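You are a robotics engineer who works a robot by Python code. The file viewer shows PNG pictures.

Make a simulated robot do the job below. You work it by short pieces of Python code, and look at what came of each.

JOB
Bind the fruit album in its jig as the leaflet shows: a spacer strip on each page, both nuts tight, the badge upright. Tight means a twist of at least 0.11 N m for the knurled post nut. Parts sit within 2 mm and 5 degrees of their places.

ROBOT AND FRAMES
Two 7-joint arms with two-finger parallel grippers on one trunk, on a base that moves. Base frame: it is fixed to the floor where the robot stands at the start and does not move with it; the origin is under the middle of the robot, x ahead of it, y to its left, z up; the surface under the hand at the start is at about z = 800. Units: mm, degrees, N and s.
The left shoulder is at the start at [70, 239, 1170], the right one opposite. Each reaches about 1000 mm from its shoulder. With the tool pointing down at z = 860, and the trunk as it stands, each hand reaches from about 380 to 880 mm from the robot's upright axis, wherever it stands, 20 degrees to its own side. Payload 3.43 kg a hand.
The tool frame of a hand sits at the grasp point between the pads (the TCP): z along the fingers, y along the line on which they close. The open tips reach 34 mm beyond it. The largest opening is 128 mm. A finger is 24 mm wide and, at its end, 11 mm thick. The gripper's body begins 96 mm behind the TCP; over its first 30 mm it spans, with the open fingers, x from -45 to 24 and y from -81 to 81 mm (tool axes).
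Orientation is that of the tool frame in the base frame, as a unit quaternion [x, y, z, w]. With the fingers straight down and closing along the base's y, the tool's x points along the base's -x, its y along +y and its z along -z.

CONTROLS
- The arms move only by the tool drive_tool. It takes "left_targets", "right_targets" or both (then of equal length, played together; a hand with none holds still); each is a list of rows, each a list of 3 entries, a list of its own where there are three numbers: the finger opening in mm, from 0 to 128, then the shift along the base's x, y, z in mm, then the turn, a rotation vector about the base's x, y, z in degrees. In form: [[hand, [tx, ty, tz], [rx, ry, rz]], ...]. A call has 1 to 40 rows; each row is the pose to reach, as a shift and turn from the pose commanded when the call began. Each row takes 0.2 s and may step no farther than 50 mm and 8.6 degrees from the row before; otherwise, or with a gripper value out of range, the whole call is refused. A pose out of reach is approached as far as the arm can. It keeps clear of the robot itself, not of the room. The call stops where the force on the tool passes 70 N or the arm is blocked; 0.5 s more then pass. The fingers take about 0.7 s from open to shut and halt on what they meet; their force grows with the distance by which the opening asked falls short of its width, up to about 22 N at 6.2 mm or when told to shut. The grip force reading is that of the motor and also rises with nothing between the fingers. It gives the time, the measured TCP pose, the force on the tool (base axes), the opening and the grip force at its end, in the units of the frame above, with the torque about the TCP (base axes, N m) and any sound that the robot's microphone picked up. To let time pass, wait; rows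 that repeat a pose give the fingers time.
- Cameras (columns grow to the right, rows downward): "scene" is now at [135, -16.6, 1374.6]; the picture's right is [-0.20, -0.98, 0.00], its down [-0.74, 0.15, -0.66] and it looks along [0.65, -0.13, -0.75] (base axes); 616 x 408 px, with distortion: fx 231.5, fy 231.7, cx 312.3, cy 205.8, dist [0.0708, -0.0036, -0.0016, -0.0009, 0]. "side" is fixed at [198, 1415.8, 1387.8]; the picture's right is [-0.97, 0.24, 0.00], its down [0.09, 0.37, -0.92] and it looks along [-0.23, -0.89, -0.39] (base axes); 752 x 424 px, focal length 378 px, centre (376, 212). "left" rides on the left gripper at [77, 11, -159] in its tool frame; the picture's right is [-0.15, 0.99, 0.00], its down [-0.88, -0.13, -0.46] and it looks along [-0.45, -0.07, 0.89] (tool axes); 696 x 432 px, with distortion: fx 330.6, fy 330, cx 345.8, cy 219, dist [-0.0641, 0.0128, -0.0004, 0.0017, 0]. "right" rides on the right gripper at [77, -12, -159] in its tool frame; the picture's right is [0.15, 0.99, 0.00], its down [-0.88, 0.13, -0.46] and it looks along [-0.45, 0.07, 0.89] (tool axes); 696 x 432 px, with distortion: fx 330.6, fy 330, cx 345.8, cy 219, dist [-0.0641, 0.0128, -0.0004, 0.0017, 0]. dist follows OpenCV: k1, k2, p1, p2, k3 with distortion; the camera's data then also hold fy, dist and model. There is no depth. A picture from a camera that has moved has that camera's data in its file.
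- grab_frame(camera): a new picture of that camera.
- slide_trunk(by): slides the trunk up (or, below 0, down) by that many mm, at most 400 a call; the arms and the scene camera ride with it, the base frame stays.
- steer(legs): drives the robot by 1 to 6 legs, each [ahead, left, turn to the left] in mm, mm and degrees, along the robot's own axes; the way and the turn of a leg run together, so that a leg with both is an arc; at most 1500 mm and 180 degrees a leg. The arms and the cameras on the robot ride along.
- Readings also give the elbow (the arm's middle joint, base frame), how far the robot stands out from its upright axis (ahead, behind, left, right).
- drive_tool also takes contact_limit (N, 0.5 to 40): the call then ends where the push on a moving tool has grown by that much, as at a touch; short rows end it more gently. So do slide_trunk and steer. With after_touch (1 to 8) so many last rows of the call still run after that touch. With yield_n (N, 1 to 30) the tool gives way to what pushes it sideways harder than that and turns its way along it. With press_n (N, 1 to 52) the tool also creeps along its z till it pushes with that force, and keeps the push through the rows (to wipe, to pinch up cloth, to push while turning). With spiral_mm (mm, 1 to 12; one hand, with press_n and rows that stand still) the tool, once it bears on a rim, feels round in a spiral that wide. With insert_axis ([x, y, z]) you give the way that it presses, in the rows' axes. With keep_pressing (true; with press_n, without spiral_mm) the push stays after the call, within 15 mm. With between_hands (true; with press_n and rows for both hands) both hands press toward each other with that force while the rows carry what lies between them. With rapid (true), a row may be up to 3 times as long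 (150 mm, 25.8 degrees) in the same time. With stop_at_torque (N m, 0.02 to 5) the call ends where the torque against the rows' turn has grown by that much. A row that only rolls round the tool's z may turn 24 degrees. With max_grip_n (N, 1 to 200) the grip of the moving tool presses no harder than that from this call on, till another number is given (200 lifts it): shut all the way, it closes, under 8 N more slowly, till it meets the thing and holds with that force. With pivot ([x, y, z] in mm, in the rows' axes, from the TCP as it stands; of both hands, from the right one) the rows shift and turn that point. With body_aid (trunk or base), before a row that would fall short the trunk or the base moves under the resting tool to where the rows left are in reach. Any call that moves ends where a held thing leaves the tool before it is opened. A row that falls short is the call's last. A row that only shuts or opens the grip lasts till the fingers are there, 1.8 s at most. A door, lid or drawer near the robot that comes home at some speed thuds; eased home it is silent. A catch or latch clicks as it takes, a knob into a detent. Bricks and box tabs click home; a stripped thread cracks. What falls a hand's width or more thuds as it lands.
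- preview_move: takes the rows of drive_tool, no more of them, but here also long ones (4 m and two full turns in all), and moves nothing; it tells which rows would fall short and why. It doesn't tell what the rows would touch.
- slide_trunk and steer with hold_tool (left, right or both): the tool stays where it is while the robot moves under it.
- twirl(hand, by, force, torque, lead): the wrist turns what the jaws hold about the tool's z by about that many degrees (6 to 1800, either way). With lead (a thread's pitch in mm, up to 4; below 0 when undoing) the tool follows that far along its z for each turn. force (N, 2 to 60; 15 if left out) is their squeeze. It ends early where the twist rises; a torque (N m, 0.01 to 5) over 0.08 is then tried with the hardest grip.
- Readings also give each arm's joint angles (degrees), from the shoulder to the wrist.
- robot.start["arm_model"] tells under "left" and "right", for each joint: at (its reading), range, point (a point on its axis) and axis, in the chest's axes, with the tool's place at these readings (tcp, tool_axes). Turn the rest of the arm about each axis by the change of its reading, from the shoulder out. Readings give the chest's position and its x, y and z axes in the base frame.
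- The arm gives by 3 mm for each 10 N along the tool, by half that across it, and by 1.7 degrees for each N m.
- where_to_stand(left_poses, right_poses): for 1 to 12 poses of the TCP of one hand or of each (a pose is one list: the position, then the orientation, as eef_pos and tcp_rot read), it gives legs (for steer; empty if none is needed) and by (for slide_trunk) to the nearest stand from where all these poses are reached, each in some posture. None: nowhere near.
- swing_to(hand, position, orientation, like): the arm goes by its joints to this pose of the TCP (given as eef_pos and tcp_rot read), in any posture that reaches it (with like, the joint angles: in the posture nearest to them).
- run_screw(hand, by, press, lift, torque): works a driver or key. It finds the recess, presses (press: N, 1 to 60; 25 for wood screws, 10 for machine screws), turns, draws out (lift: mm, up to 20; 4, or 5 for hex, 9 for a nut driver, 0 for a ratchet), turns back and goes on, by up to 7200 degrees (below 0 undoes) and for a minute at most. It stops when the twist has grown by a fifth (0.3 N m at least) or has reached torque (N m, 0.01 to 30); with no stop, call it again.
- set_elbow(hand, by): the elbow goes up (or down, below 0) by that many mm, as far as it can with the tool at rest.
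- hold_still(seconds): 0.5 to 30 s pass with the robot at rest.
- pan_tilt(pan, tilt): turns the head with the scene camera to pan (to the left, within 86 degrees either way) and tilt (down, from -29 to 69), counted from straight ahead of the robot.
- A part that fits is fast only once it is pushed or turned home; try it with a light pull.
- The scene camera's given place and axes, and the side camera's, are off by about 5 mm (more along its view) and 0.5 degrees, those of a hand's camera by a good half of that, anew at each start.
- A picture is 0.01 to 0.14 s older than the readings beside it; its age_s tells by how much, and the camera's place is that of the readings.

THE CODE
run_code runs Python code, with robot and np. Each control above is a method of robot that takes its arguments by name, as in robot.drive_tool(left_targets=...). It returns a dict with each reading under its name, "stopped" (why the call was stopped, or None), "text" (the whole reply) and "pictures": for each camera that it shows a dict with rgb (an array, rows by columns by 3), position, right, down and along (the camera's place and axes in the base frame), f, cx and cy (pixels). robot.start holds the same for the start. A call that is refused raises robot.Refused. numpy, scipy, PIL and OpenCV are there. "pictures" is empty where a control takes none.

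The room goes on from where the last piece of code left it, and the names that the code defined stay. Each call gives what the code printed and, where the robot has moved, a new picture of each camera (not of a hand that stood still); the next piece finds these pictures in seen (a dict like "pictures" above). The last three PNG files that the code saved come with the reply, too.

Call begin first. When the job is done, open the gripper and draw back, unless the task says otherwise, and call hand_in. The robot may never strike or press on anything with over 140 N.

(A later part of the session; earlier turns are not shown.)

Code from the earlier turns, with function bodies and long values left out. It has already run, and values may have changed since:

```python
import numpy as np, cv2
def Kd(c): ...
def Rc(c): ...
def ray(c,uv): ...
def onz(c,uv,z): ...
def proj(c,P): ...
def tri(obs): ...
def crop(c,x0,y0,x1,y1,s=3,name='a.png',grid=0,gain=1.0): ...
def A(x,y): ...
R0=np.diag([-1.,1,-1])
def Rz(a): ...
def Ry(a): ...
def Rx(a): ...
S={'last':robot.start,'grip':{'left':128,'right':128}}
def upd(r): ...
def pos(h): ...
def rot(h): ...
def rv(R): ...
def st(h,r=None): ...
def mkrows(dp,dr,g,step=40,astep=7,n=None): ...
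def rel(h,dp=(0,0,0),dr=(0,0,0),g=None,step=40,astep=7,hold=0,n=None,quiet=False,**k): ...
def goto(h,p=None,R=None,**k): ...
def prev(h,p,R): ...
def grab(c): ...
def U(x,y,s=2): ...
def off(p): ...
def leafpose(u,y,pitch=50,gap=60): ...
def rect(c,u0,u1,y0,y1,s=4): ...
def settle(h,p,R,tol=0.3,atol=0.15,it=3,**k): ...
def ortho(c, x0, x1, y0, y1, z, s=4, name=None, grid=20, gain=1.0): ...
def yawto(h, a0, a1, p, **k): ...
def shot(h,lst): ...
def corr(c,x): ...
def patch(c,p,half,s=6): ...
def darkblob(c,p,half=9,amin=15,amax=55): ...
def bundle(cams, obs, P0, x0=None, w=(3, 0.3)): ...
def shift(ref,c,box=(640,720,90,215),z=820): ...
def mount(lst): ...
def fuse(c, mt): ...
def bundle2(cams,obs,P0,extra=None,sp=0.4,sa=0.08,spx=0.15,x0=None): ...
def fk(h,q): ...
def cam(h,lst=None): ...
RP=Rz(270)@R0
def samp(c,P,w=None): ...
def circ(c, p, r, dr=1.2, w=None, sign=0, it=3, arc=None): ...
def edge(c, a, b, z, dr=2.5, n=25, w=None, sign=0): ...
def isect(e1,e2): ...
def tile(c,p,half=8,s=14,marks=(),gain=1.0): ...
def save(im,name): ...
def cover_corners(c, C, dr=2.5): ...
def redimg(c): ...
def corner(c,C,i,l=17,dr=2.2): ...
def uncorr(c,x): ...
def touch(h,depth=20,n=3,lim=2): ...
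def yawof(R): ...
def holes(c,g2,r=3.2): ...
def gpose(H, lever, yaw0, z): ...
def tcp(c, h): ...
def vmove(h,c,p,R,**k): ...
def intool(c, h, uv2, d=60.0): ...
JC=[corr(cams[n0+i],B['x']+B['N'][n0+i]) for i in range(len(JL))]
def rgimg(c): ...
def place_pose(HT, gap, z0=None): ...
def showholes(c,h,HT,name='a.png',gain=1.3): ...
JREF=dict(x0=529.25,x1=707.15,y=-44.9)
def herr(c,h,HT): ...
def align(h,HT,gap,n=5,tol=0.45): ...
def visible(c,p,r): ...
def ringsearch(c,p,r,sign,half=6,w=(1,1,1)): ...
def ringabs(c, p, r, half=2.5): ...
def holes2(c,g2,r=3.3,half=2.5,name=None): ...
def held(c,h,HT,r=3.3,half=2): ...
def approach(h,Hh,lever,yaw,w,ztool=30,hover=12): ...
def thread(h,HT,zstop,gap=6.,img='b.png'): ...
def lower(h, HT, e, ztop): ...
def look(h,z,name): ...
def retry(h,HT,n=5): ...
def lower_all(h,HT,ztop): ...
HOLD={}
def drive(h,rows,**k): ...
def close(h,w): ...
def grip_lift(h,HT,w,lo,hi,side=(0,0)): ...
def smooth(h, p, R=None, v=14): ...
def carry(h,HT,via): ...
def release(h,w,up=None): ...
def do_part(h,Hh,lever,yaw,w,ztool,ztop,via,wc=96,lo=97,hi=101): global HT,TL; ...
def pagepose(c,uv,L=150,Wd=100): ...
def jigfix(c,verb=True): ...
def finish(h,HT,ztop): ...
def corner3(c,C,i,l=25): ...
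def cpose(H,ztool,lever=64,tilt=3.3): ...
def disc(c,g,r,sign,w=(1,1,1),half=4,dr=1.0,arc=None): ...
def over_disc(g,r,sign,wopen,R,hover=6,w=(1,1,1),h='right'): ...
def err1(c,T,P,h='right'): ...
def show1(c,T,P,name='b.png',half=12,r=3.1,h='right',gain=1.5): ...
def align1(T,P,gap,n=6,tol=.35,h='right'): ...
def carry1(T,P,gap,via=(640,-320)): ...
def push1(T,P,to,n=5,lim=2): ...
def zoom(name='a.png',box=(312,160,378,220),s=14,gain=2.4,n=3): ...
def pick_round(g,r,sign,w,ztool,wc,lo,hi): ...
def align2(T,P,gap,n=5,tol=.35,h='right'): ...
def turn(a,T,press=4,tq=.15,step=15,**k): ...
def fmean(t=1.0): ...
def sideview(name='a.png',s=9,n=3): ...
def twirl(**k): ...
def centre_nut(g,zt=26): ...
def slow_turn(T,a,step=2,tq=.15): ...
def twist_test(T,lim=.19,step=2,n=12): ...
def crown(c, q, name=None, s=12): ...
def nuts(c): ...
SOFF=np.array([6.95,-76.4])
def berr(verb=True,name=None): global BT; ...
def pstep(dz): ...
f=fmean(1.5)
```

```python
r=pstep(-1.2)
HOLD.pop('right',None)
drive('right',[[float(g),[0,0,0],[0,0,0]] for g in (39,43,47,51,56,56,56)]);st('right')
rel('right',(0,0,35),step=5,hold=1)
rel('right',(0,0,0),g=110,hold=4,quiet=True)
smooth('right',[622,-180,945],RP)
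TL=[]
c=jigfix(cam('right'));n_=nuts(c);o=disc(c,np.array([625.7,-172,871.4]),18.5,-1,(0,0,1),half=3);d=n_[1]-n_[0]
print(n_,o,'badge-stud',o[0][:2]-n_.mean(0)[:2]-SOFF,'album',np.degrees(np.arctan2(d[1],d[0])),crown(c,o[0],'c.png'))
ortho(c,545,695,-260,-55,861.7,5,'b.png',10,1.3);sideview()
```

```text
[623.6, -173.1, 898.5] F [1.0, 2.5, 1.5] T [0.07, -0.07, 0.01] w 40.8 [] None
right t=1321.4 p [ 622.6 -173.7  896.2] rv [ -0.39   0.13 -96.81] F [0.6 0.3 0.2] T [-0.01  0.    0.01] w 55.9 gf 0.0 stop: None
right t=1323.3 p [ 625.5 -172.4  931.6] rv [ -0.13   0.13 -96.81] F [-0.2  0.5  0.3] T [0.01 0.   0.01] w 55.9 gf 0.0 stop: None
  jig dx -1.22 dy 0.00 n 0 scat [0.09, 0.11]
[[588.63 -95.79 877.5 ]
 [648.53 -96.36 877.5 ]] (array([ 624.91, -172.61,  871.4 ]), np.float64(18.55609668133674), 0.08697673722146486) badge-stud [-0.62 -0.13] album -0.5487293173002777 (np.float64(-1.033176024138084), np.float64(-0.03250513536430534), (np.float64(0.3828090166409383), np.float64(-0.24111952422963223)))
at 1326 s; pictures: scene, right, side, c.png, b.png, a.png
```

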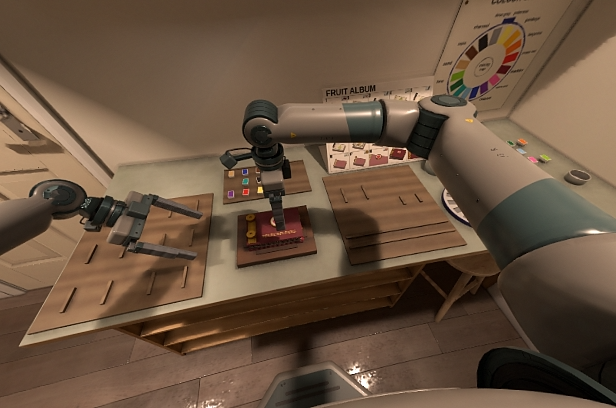

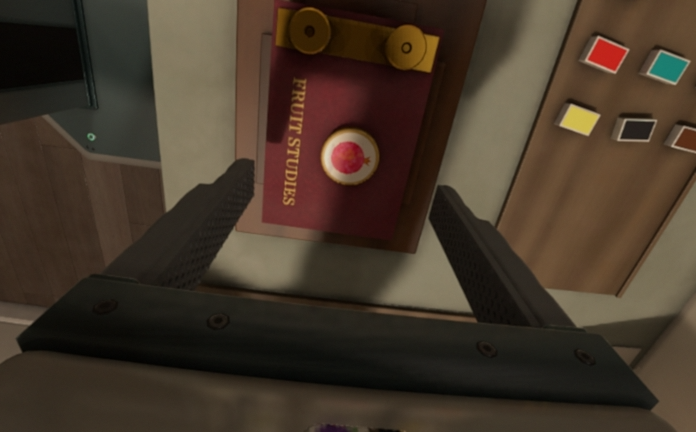

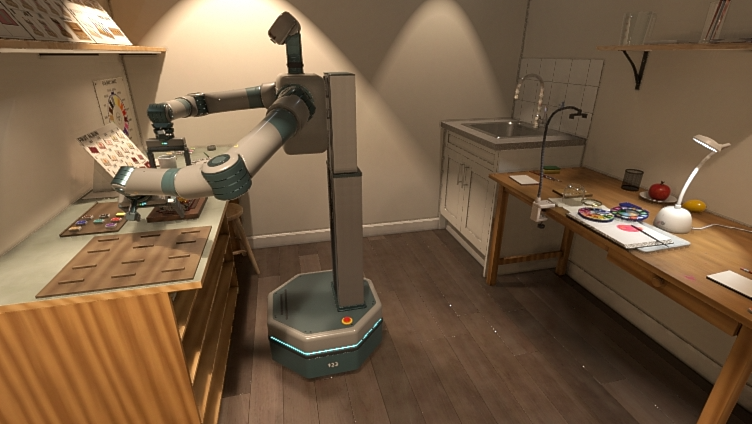

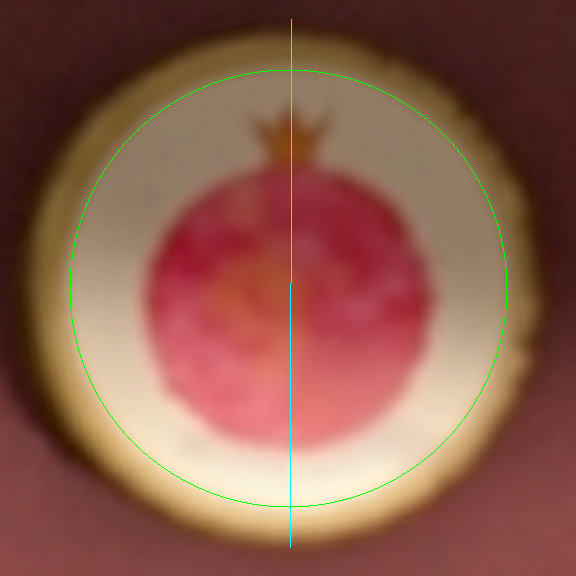

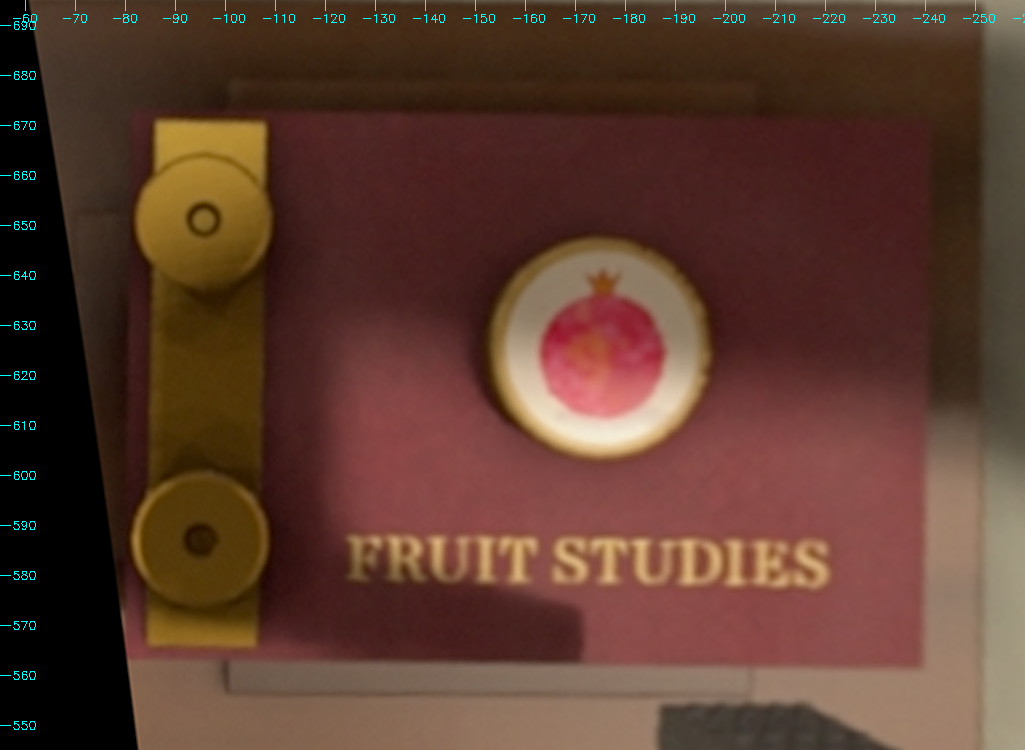

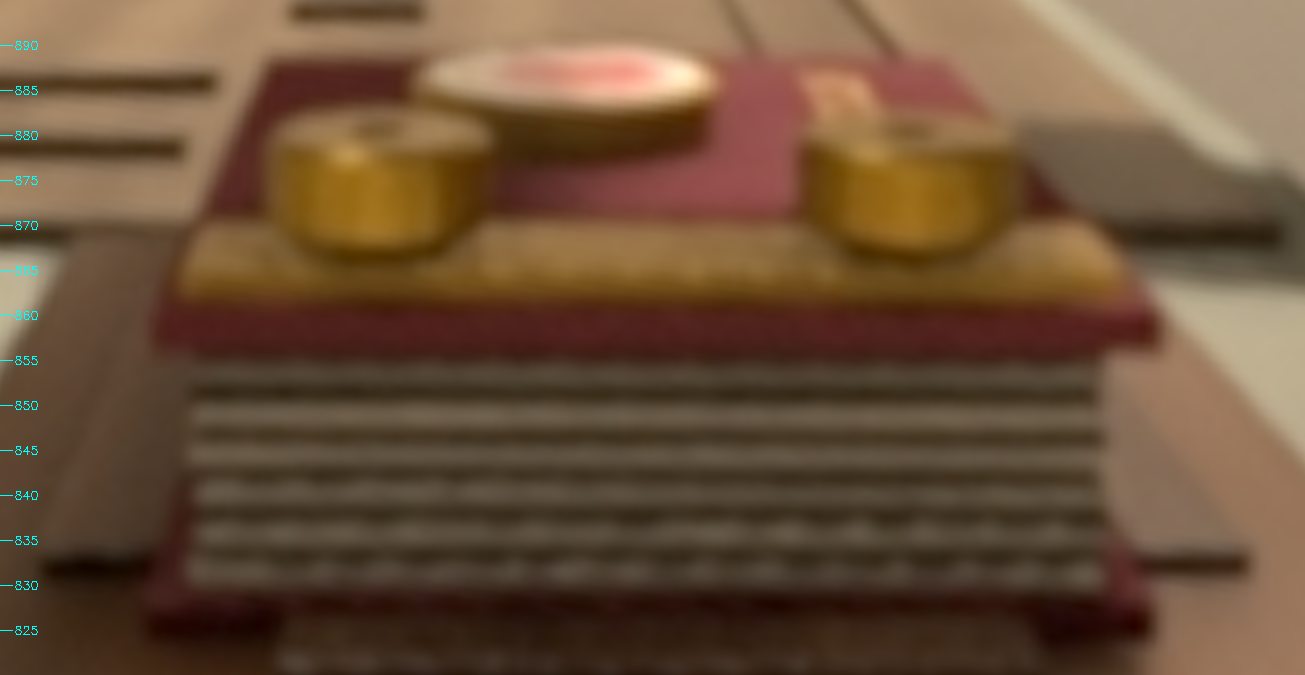

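```python
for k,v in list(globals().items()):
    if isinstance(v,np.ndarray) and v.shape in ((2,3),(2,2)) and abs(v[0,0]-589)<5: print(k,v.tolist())
print(JREF)
res=[]
for y in (-110,-90,-70):
    smooth('right',[620,y,945],RP)
    c=jigfix(cam('right'));TL=[];n_=nuts(c);res.append(n_);print(n_[:,:2].round(2).tolist(),np.linalg.norm(n_[1]-n_[0]))
print(np.mean(res,0))
ortho(c,520,715,-200,-30,830,4,'b.png',10,1.3)
ortho(jigfix(JC[0]),520,715,-200,-30,830,4,'a.png',10,1.3)
```

```text
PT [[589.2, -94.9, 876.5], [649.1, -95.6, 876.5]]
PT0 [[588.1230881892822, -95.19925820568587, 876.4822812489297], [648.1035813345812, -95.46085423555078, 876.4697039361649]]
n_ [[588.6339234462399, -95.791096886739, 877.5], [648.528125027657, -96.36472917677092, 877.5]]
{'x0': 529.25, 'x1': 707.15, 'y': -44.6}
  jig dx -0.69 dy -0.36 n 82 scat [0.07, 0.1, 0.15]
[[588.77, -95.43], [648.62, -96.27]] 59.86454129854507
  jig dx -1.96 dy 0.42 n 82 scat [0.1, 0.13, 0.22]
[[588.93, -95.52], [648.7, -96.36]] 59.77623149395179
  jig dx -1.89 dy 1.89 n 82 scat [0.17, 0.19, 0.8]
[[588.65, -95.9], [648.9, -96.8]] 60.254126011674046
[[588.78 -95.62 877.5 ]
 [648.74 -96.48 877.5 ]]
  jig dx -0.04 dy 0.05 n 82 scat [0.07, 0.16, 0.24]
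at 1331 s; pictures: scene, right, side, b.png, a.png
```

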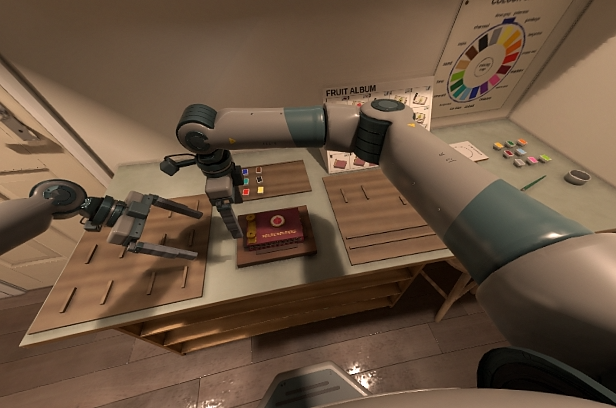

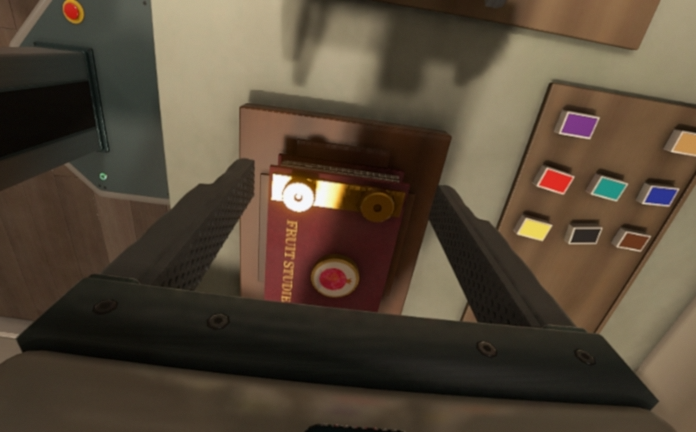

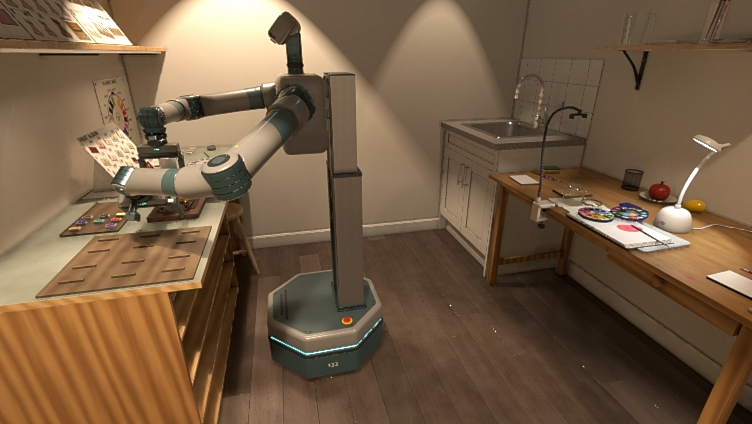

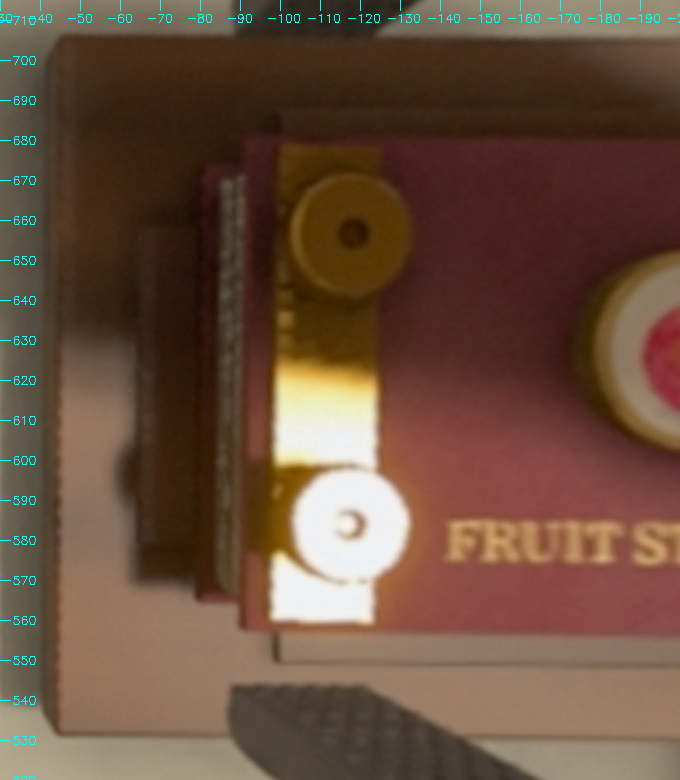

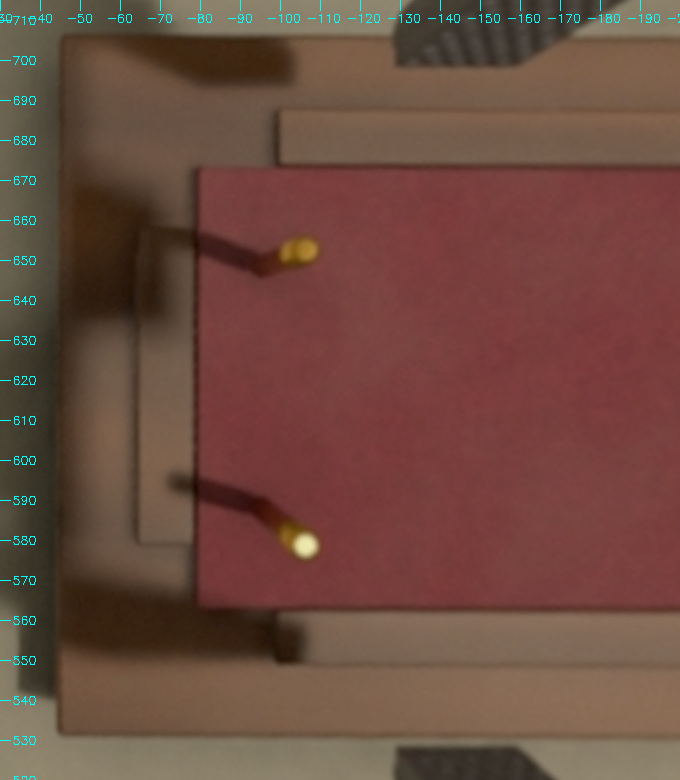

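```python
smooth('right',[620,-200,990],RP,18)
smooth('right',[600,-360,980],Rz(-160)@R0,18)
RV=Rx(25)@Rz(-240)@R0
smooth('right',[590,-380,960],Rz(-230)@R0,18)
smooth('right',[590,-340,930],RV,18)
c=cam('right');print(c['position'],S['last']['right_joint angles'])
av=np.mean([c['rgb'].astype(np.float32)]+[grab('right')['rgb'].astype(np.float32) for k in range(2)],0)
s=8;xx,zz=np.meshgrid(np.arange(545,690,1/s),np.arange(900,810,-1/s))
m=proj(c,np.stack([xx,np.full_like(xx,-238.),zz],-1).reshape(-1,3)).reshape(xx.shape+(2,)).astype(np.float32)
o_=cv2.remap(av,m[...,0],m[...,1],cv2.INTER_CUBIC);save((255*np.clip(o_/255*1.3,0,1)**(1/1.3)).astype(np.uint8),'b.png')
smooth('left',[610,170,980],None,14);st('left')
```

```text
[ 635.38 -462.71 1047.02] [69.3, 49.5, -74.3, 116.7, -91.2, 73.0, 123.2]
left t=1349.7 p [608.  169.8 978.1] rv [-35.1  -35.23 -85.01] F [-0.5  0.1 -0.8] T [-0.02 -0.02  0.02] w 128.0 gf 0.0 stop: None
at 1350 s; pictures: scene, right, left, side, b.png
```

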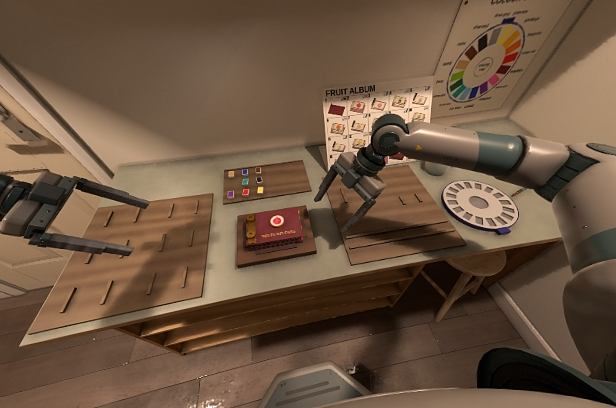

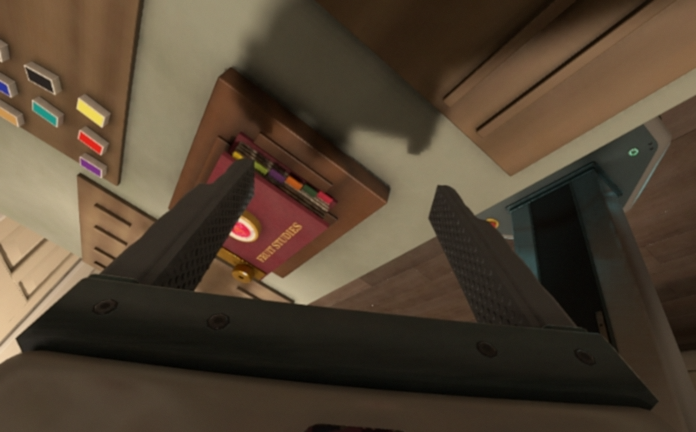

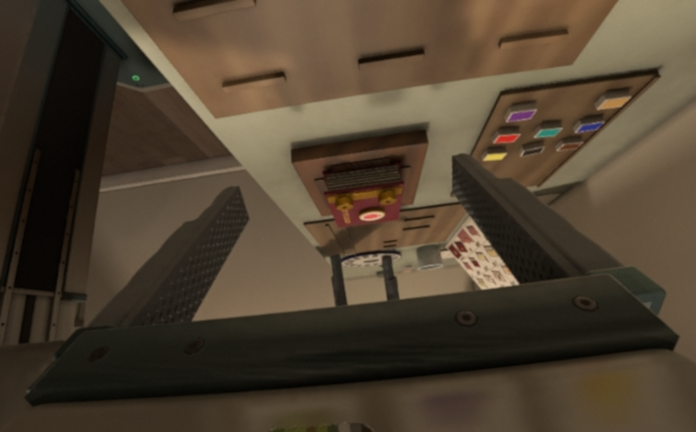

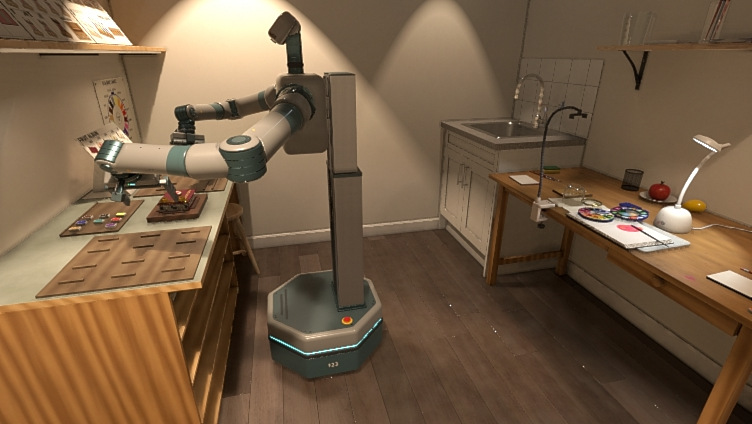

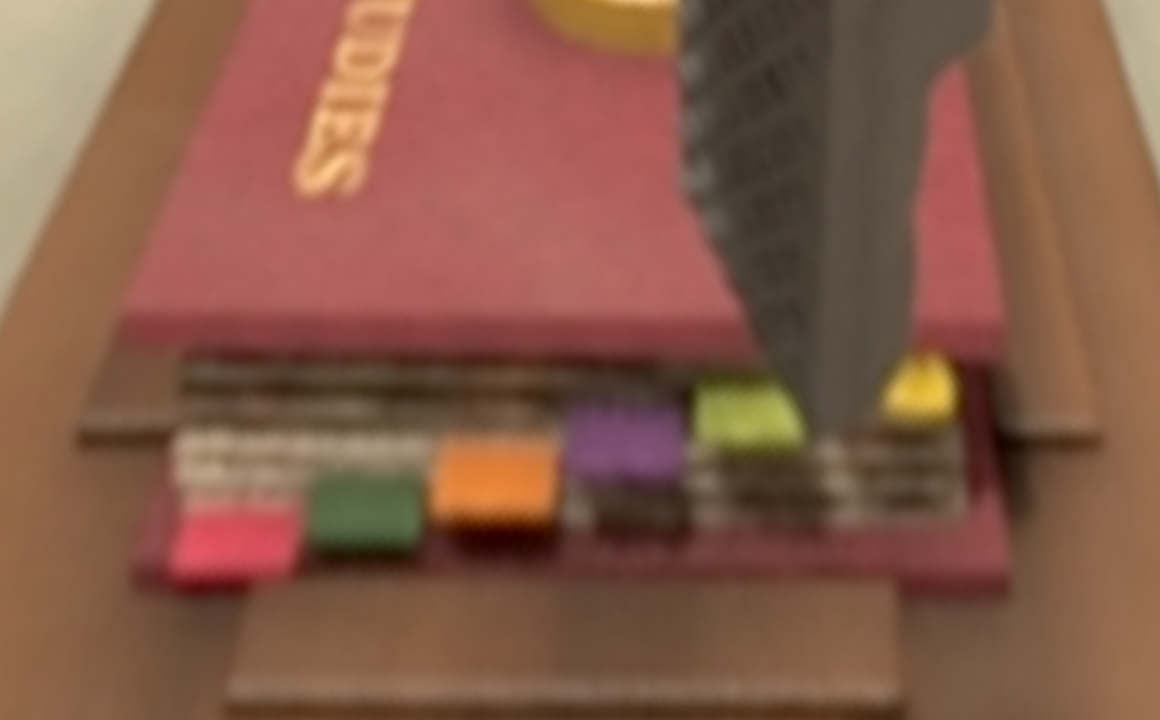

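```python
smooth('right',[560,-400,1010],Rz(-200)@R0,18)
rel('right',(0,0,0),g=128,hold=3)
r=upd(robot.hold_still(seconds=2));st('left');st('right')
sc_=grab('scene')['rgb'];save(cv2.resize(sc_[150:300,200:400],None,fx=5,fy=5,interpolation=cv2.INTER_CUBIC),'a.png')
```

```text
right t=1354.3 p [ 560.6 -399.8 1010.7] rv [ -0.49  -0.16 159.72] F [-0.5  0.3  0. ] T [-0.01  0.02  0.04] w 128.0 gf 0.0 stop: None
left t=1356.3 p [607.9 169.9 978.1] rv [-35.1  -35.23 -85.01] F [ 0.4  0.6 -0.2] T [ 0.01 -0.01 -0.01] w 128.0 gf 0.0 stop: None
right t=1356.3 p [ 560.5 -399.8 1010.6] rv [ -0.49  -0.16 159.72] F [0.8 0.8 0.8] T [ 0.   -0.03  0.04] w 128.0 gf 0.1 stop: None
at 1356 s; pictures: scene, right, side, a.png
```

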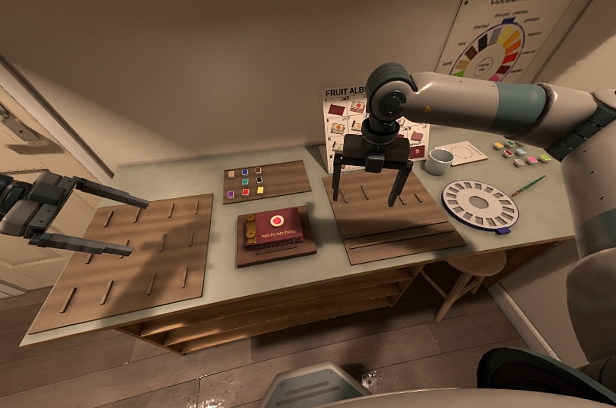

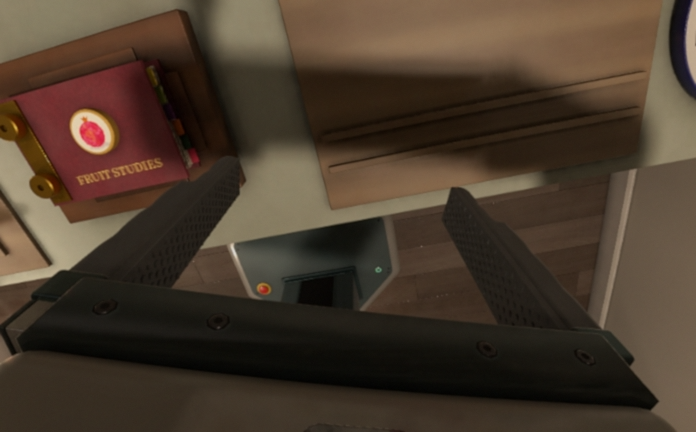

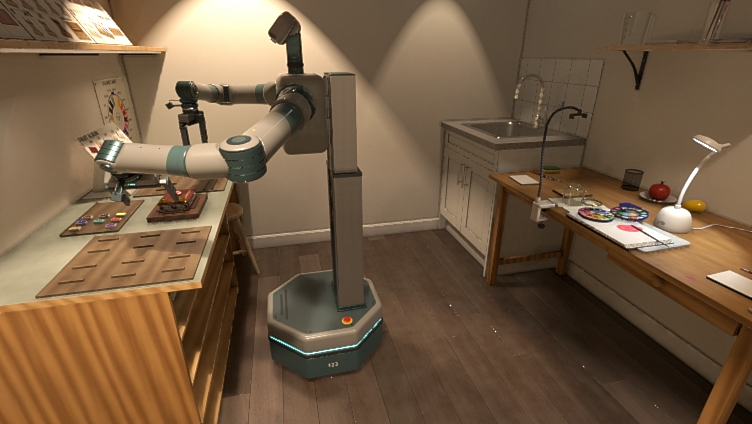

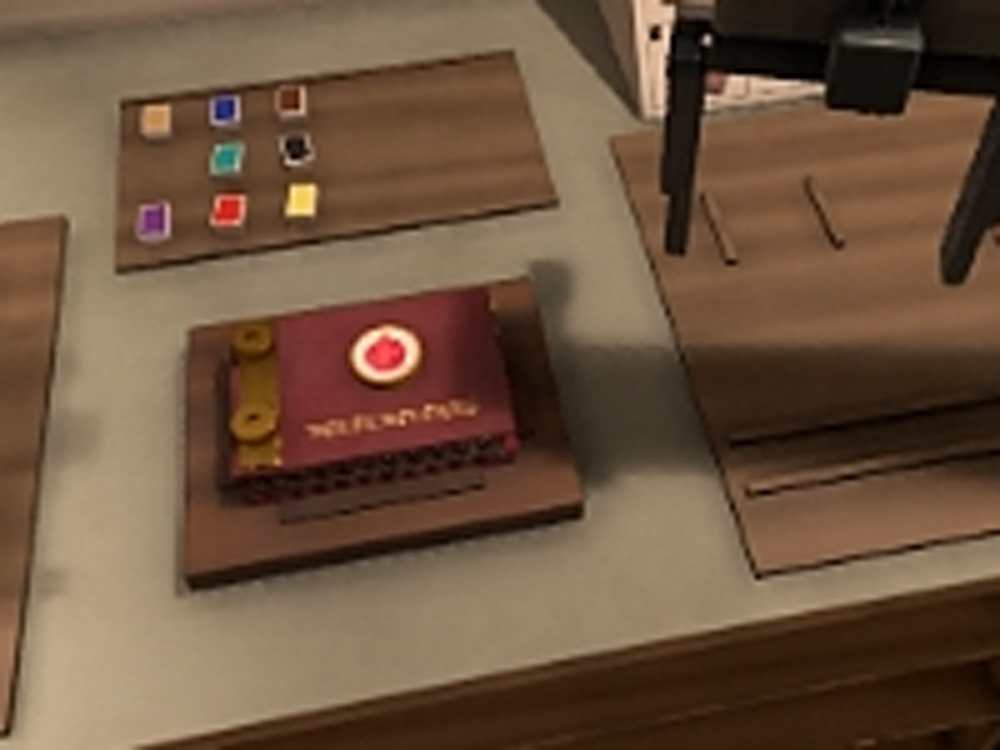

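Request:
hand_in()

```text
Handed in.
```

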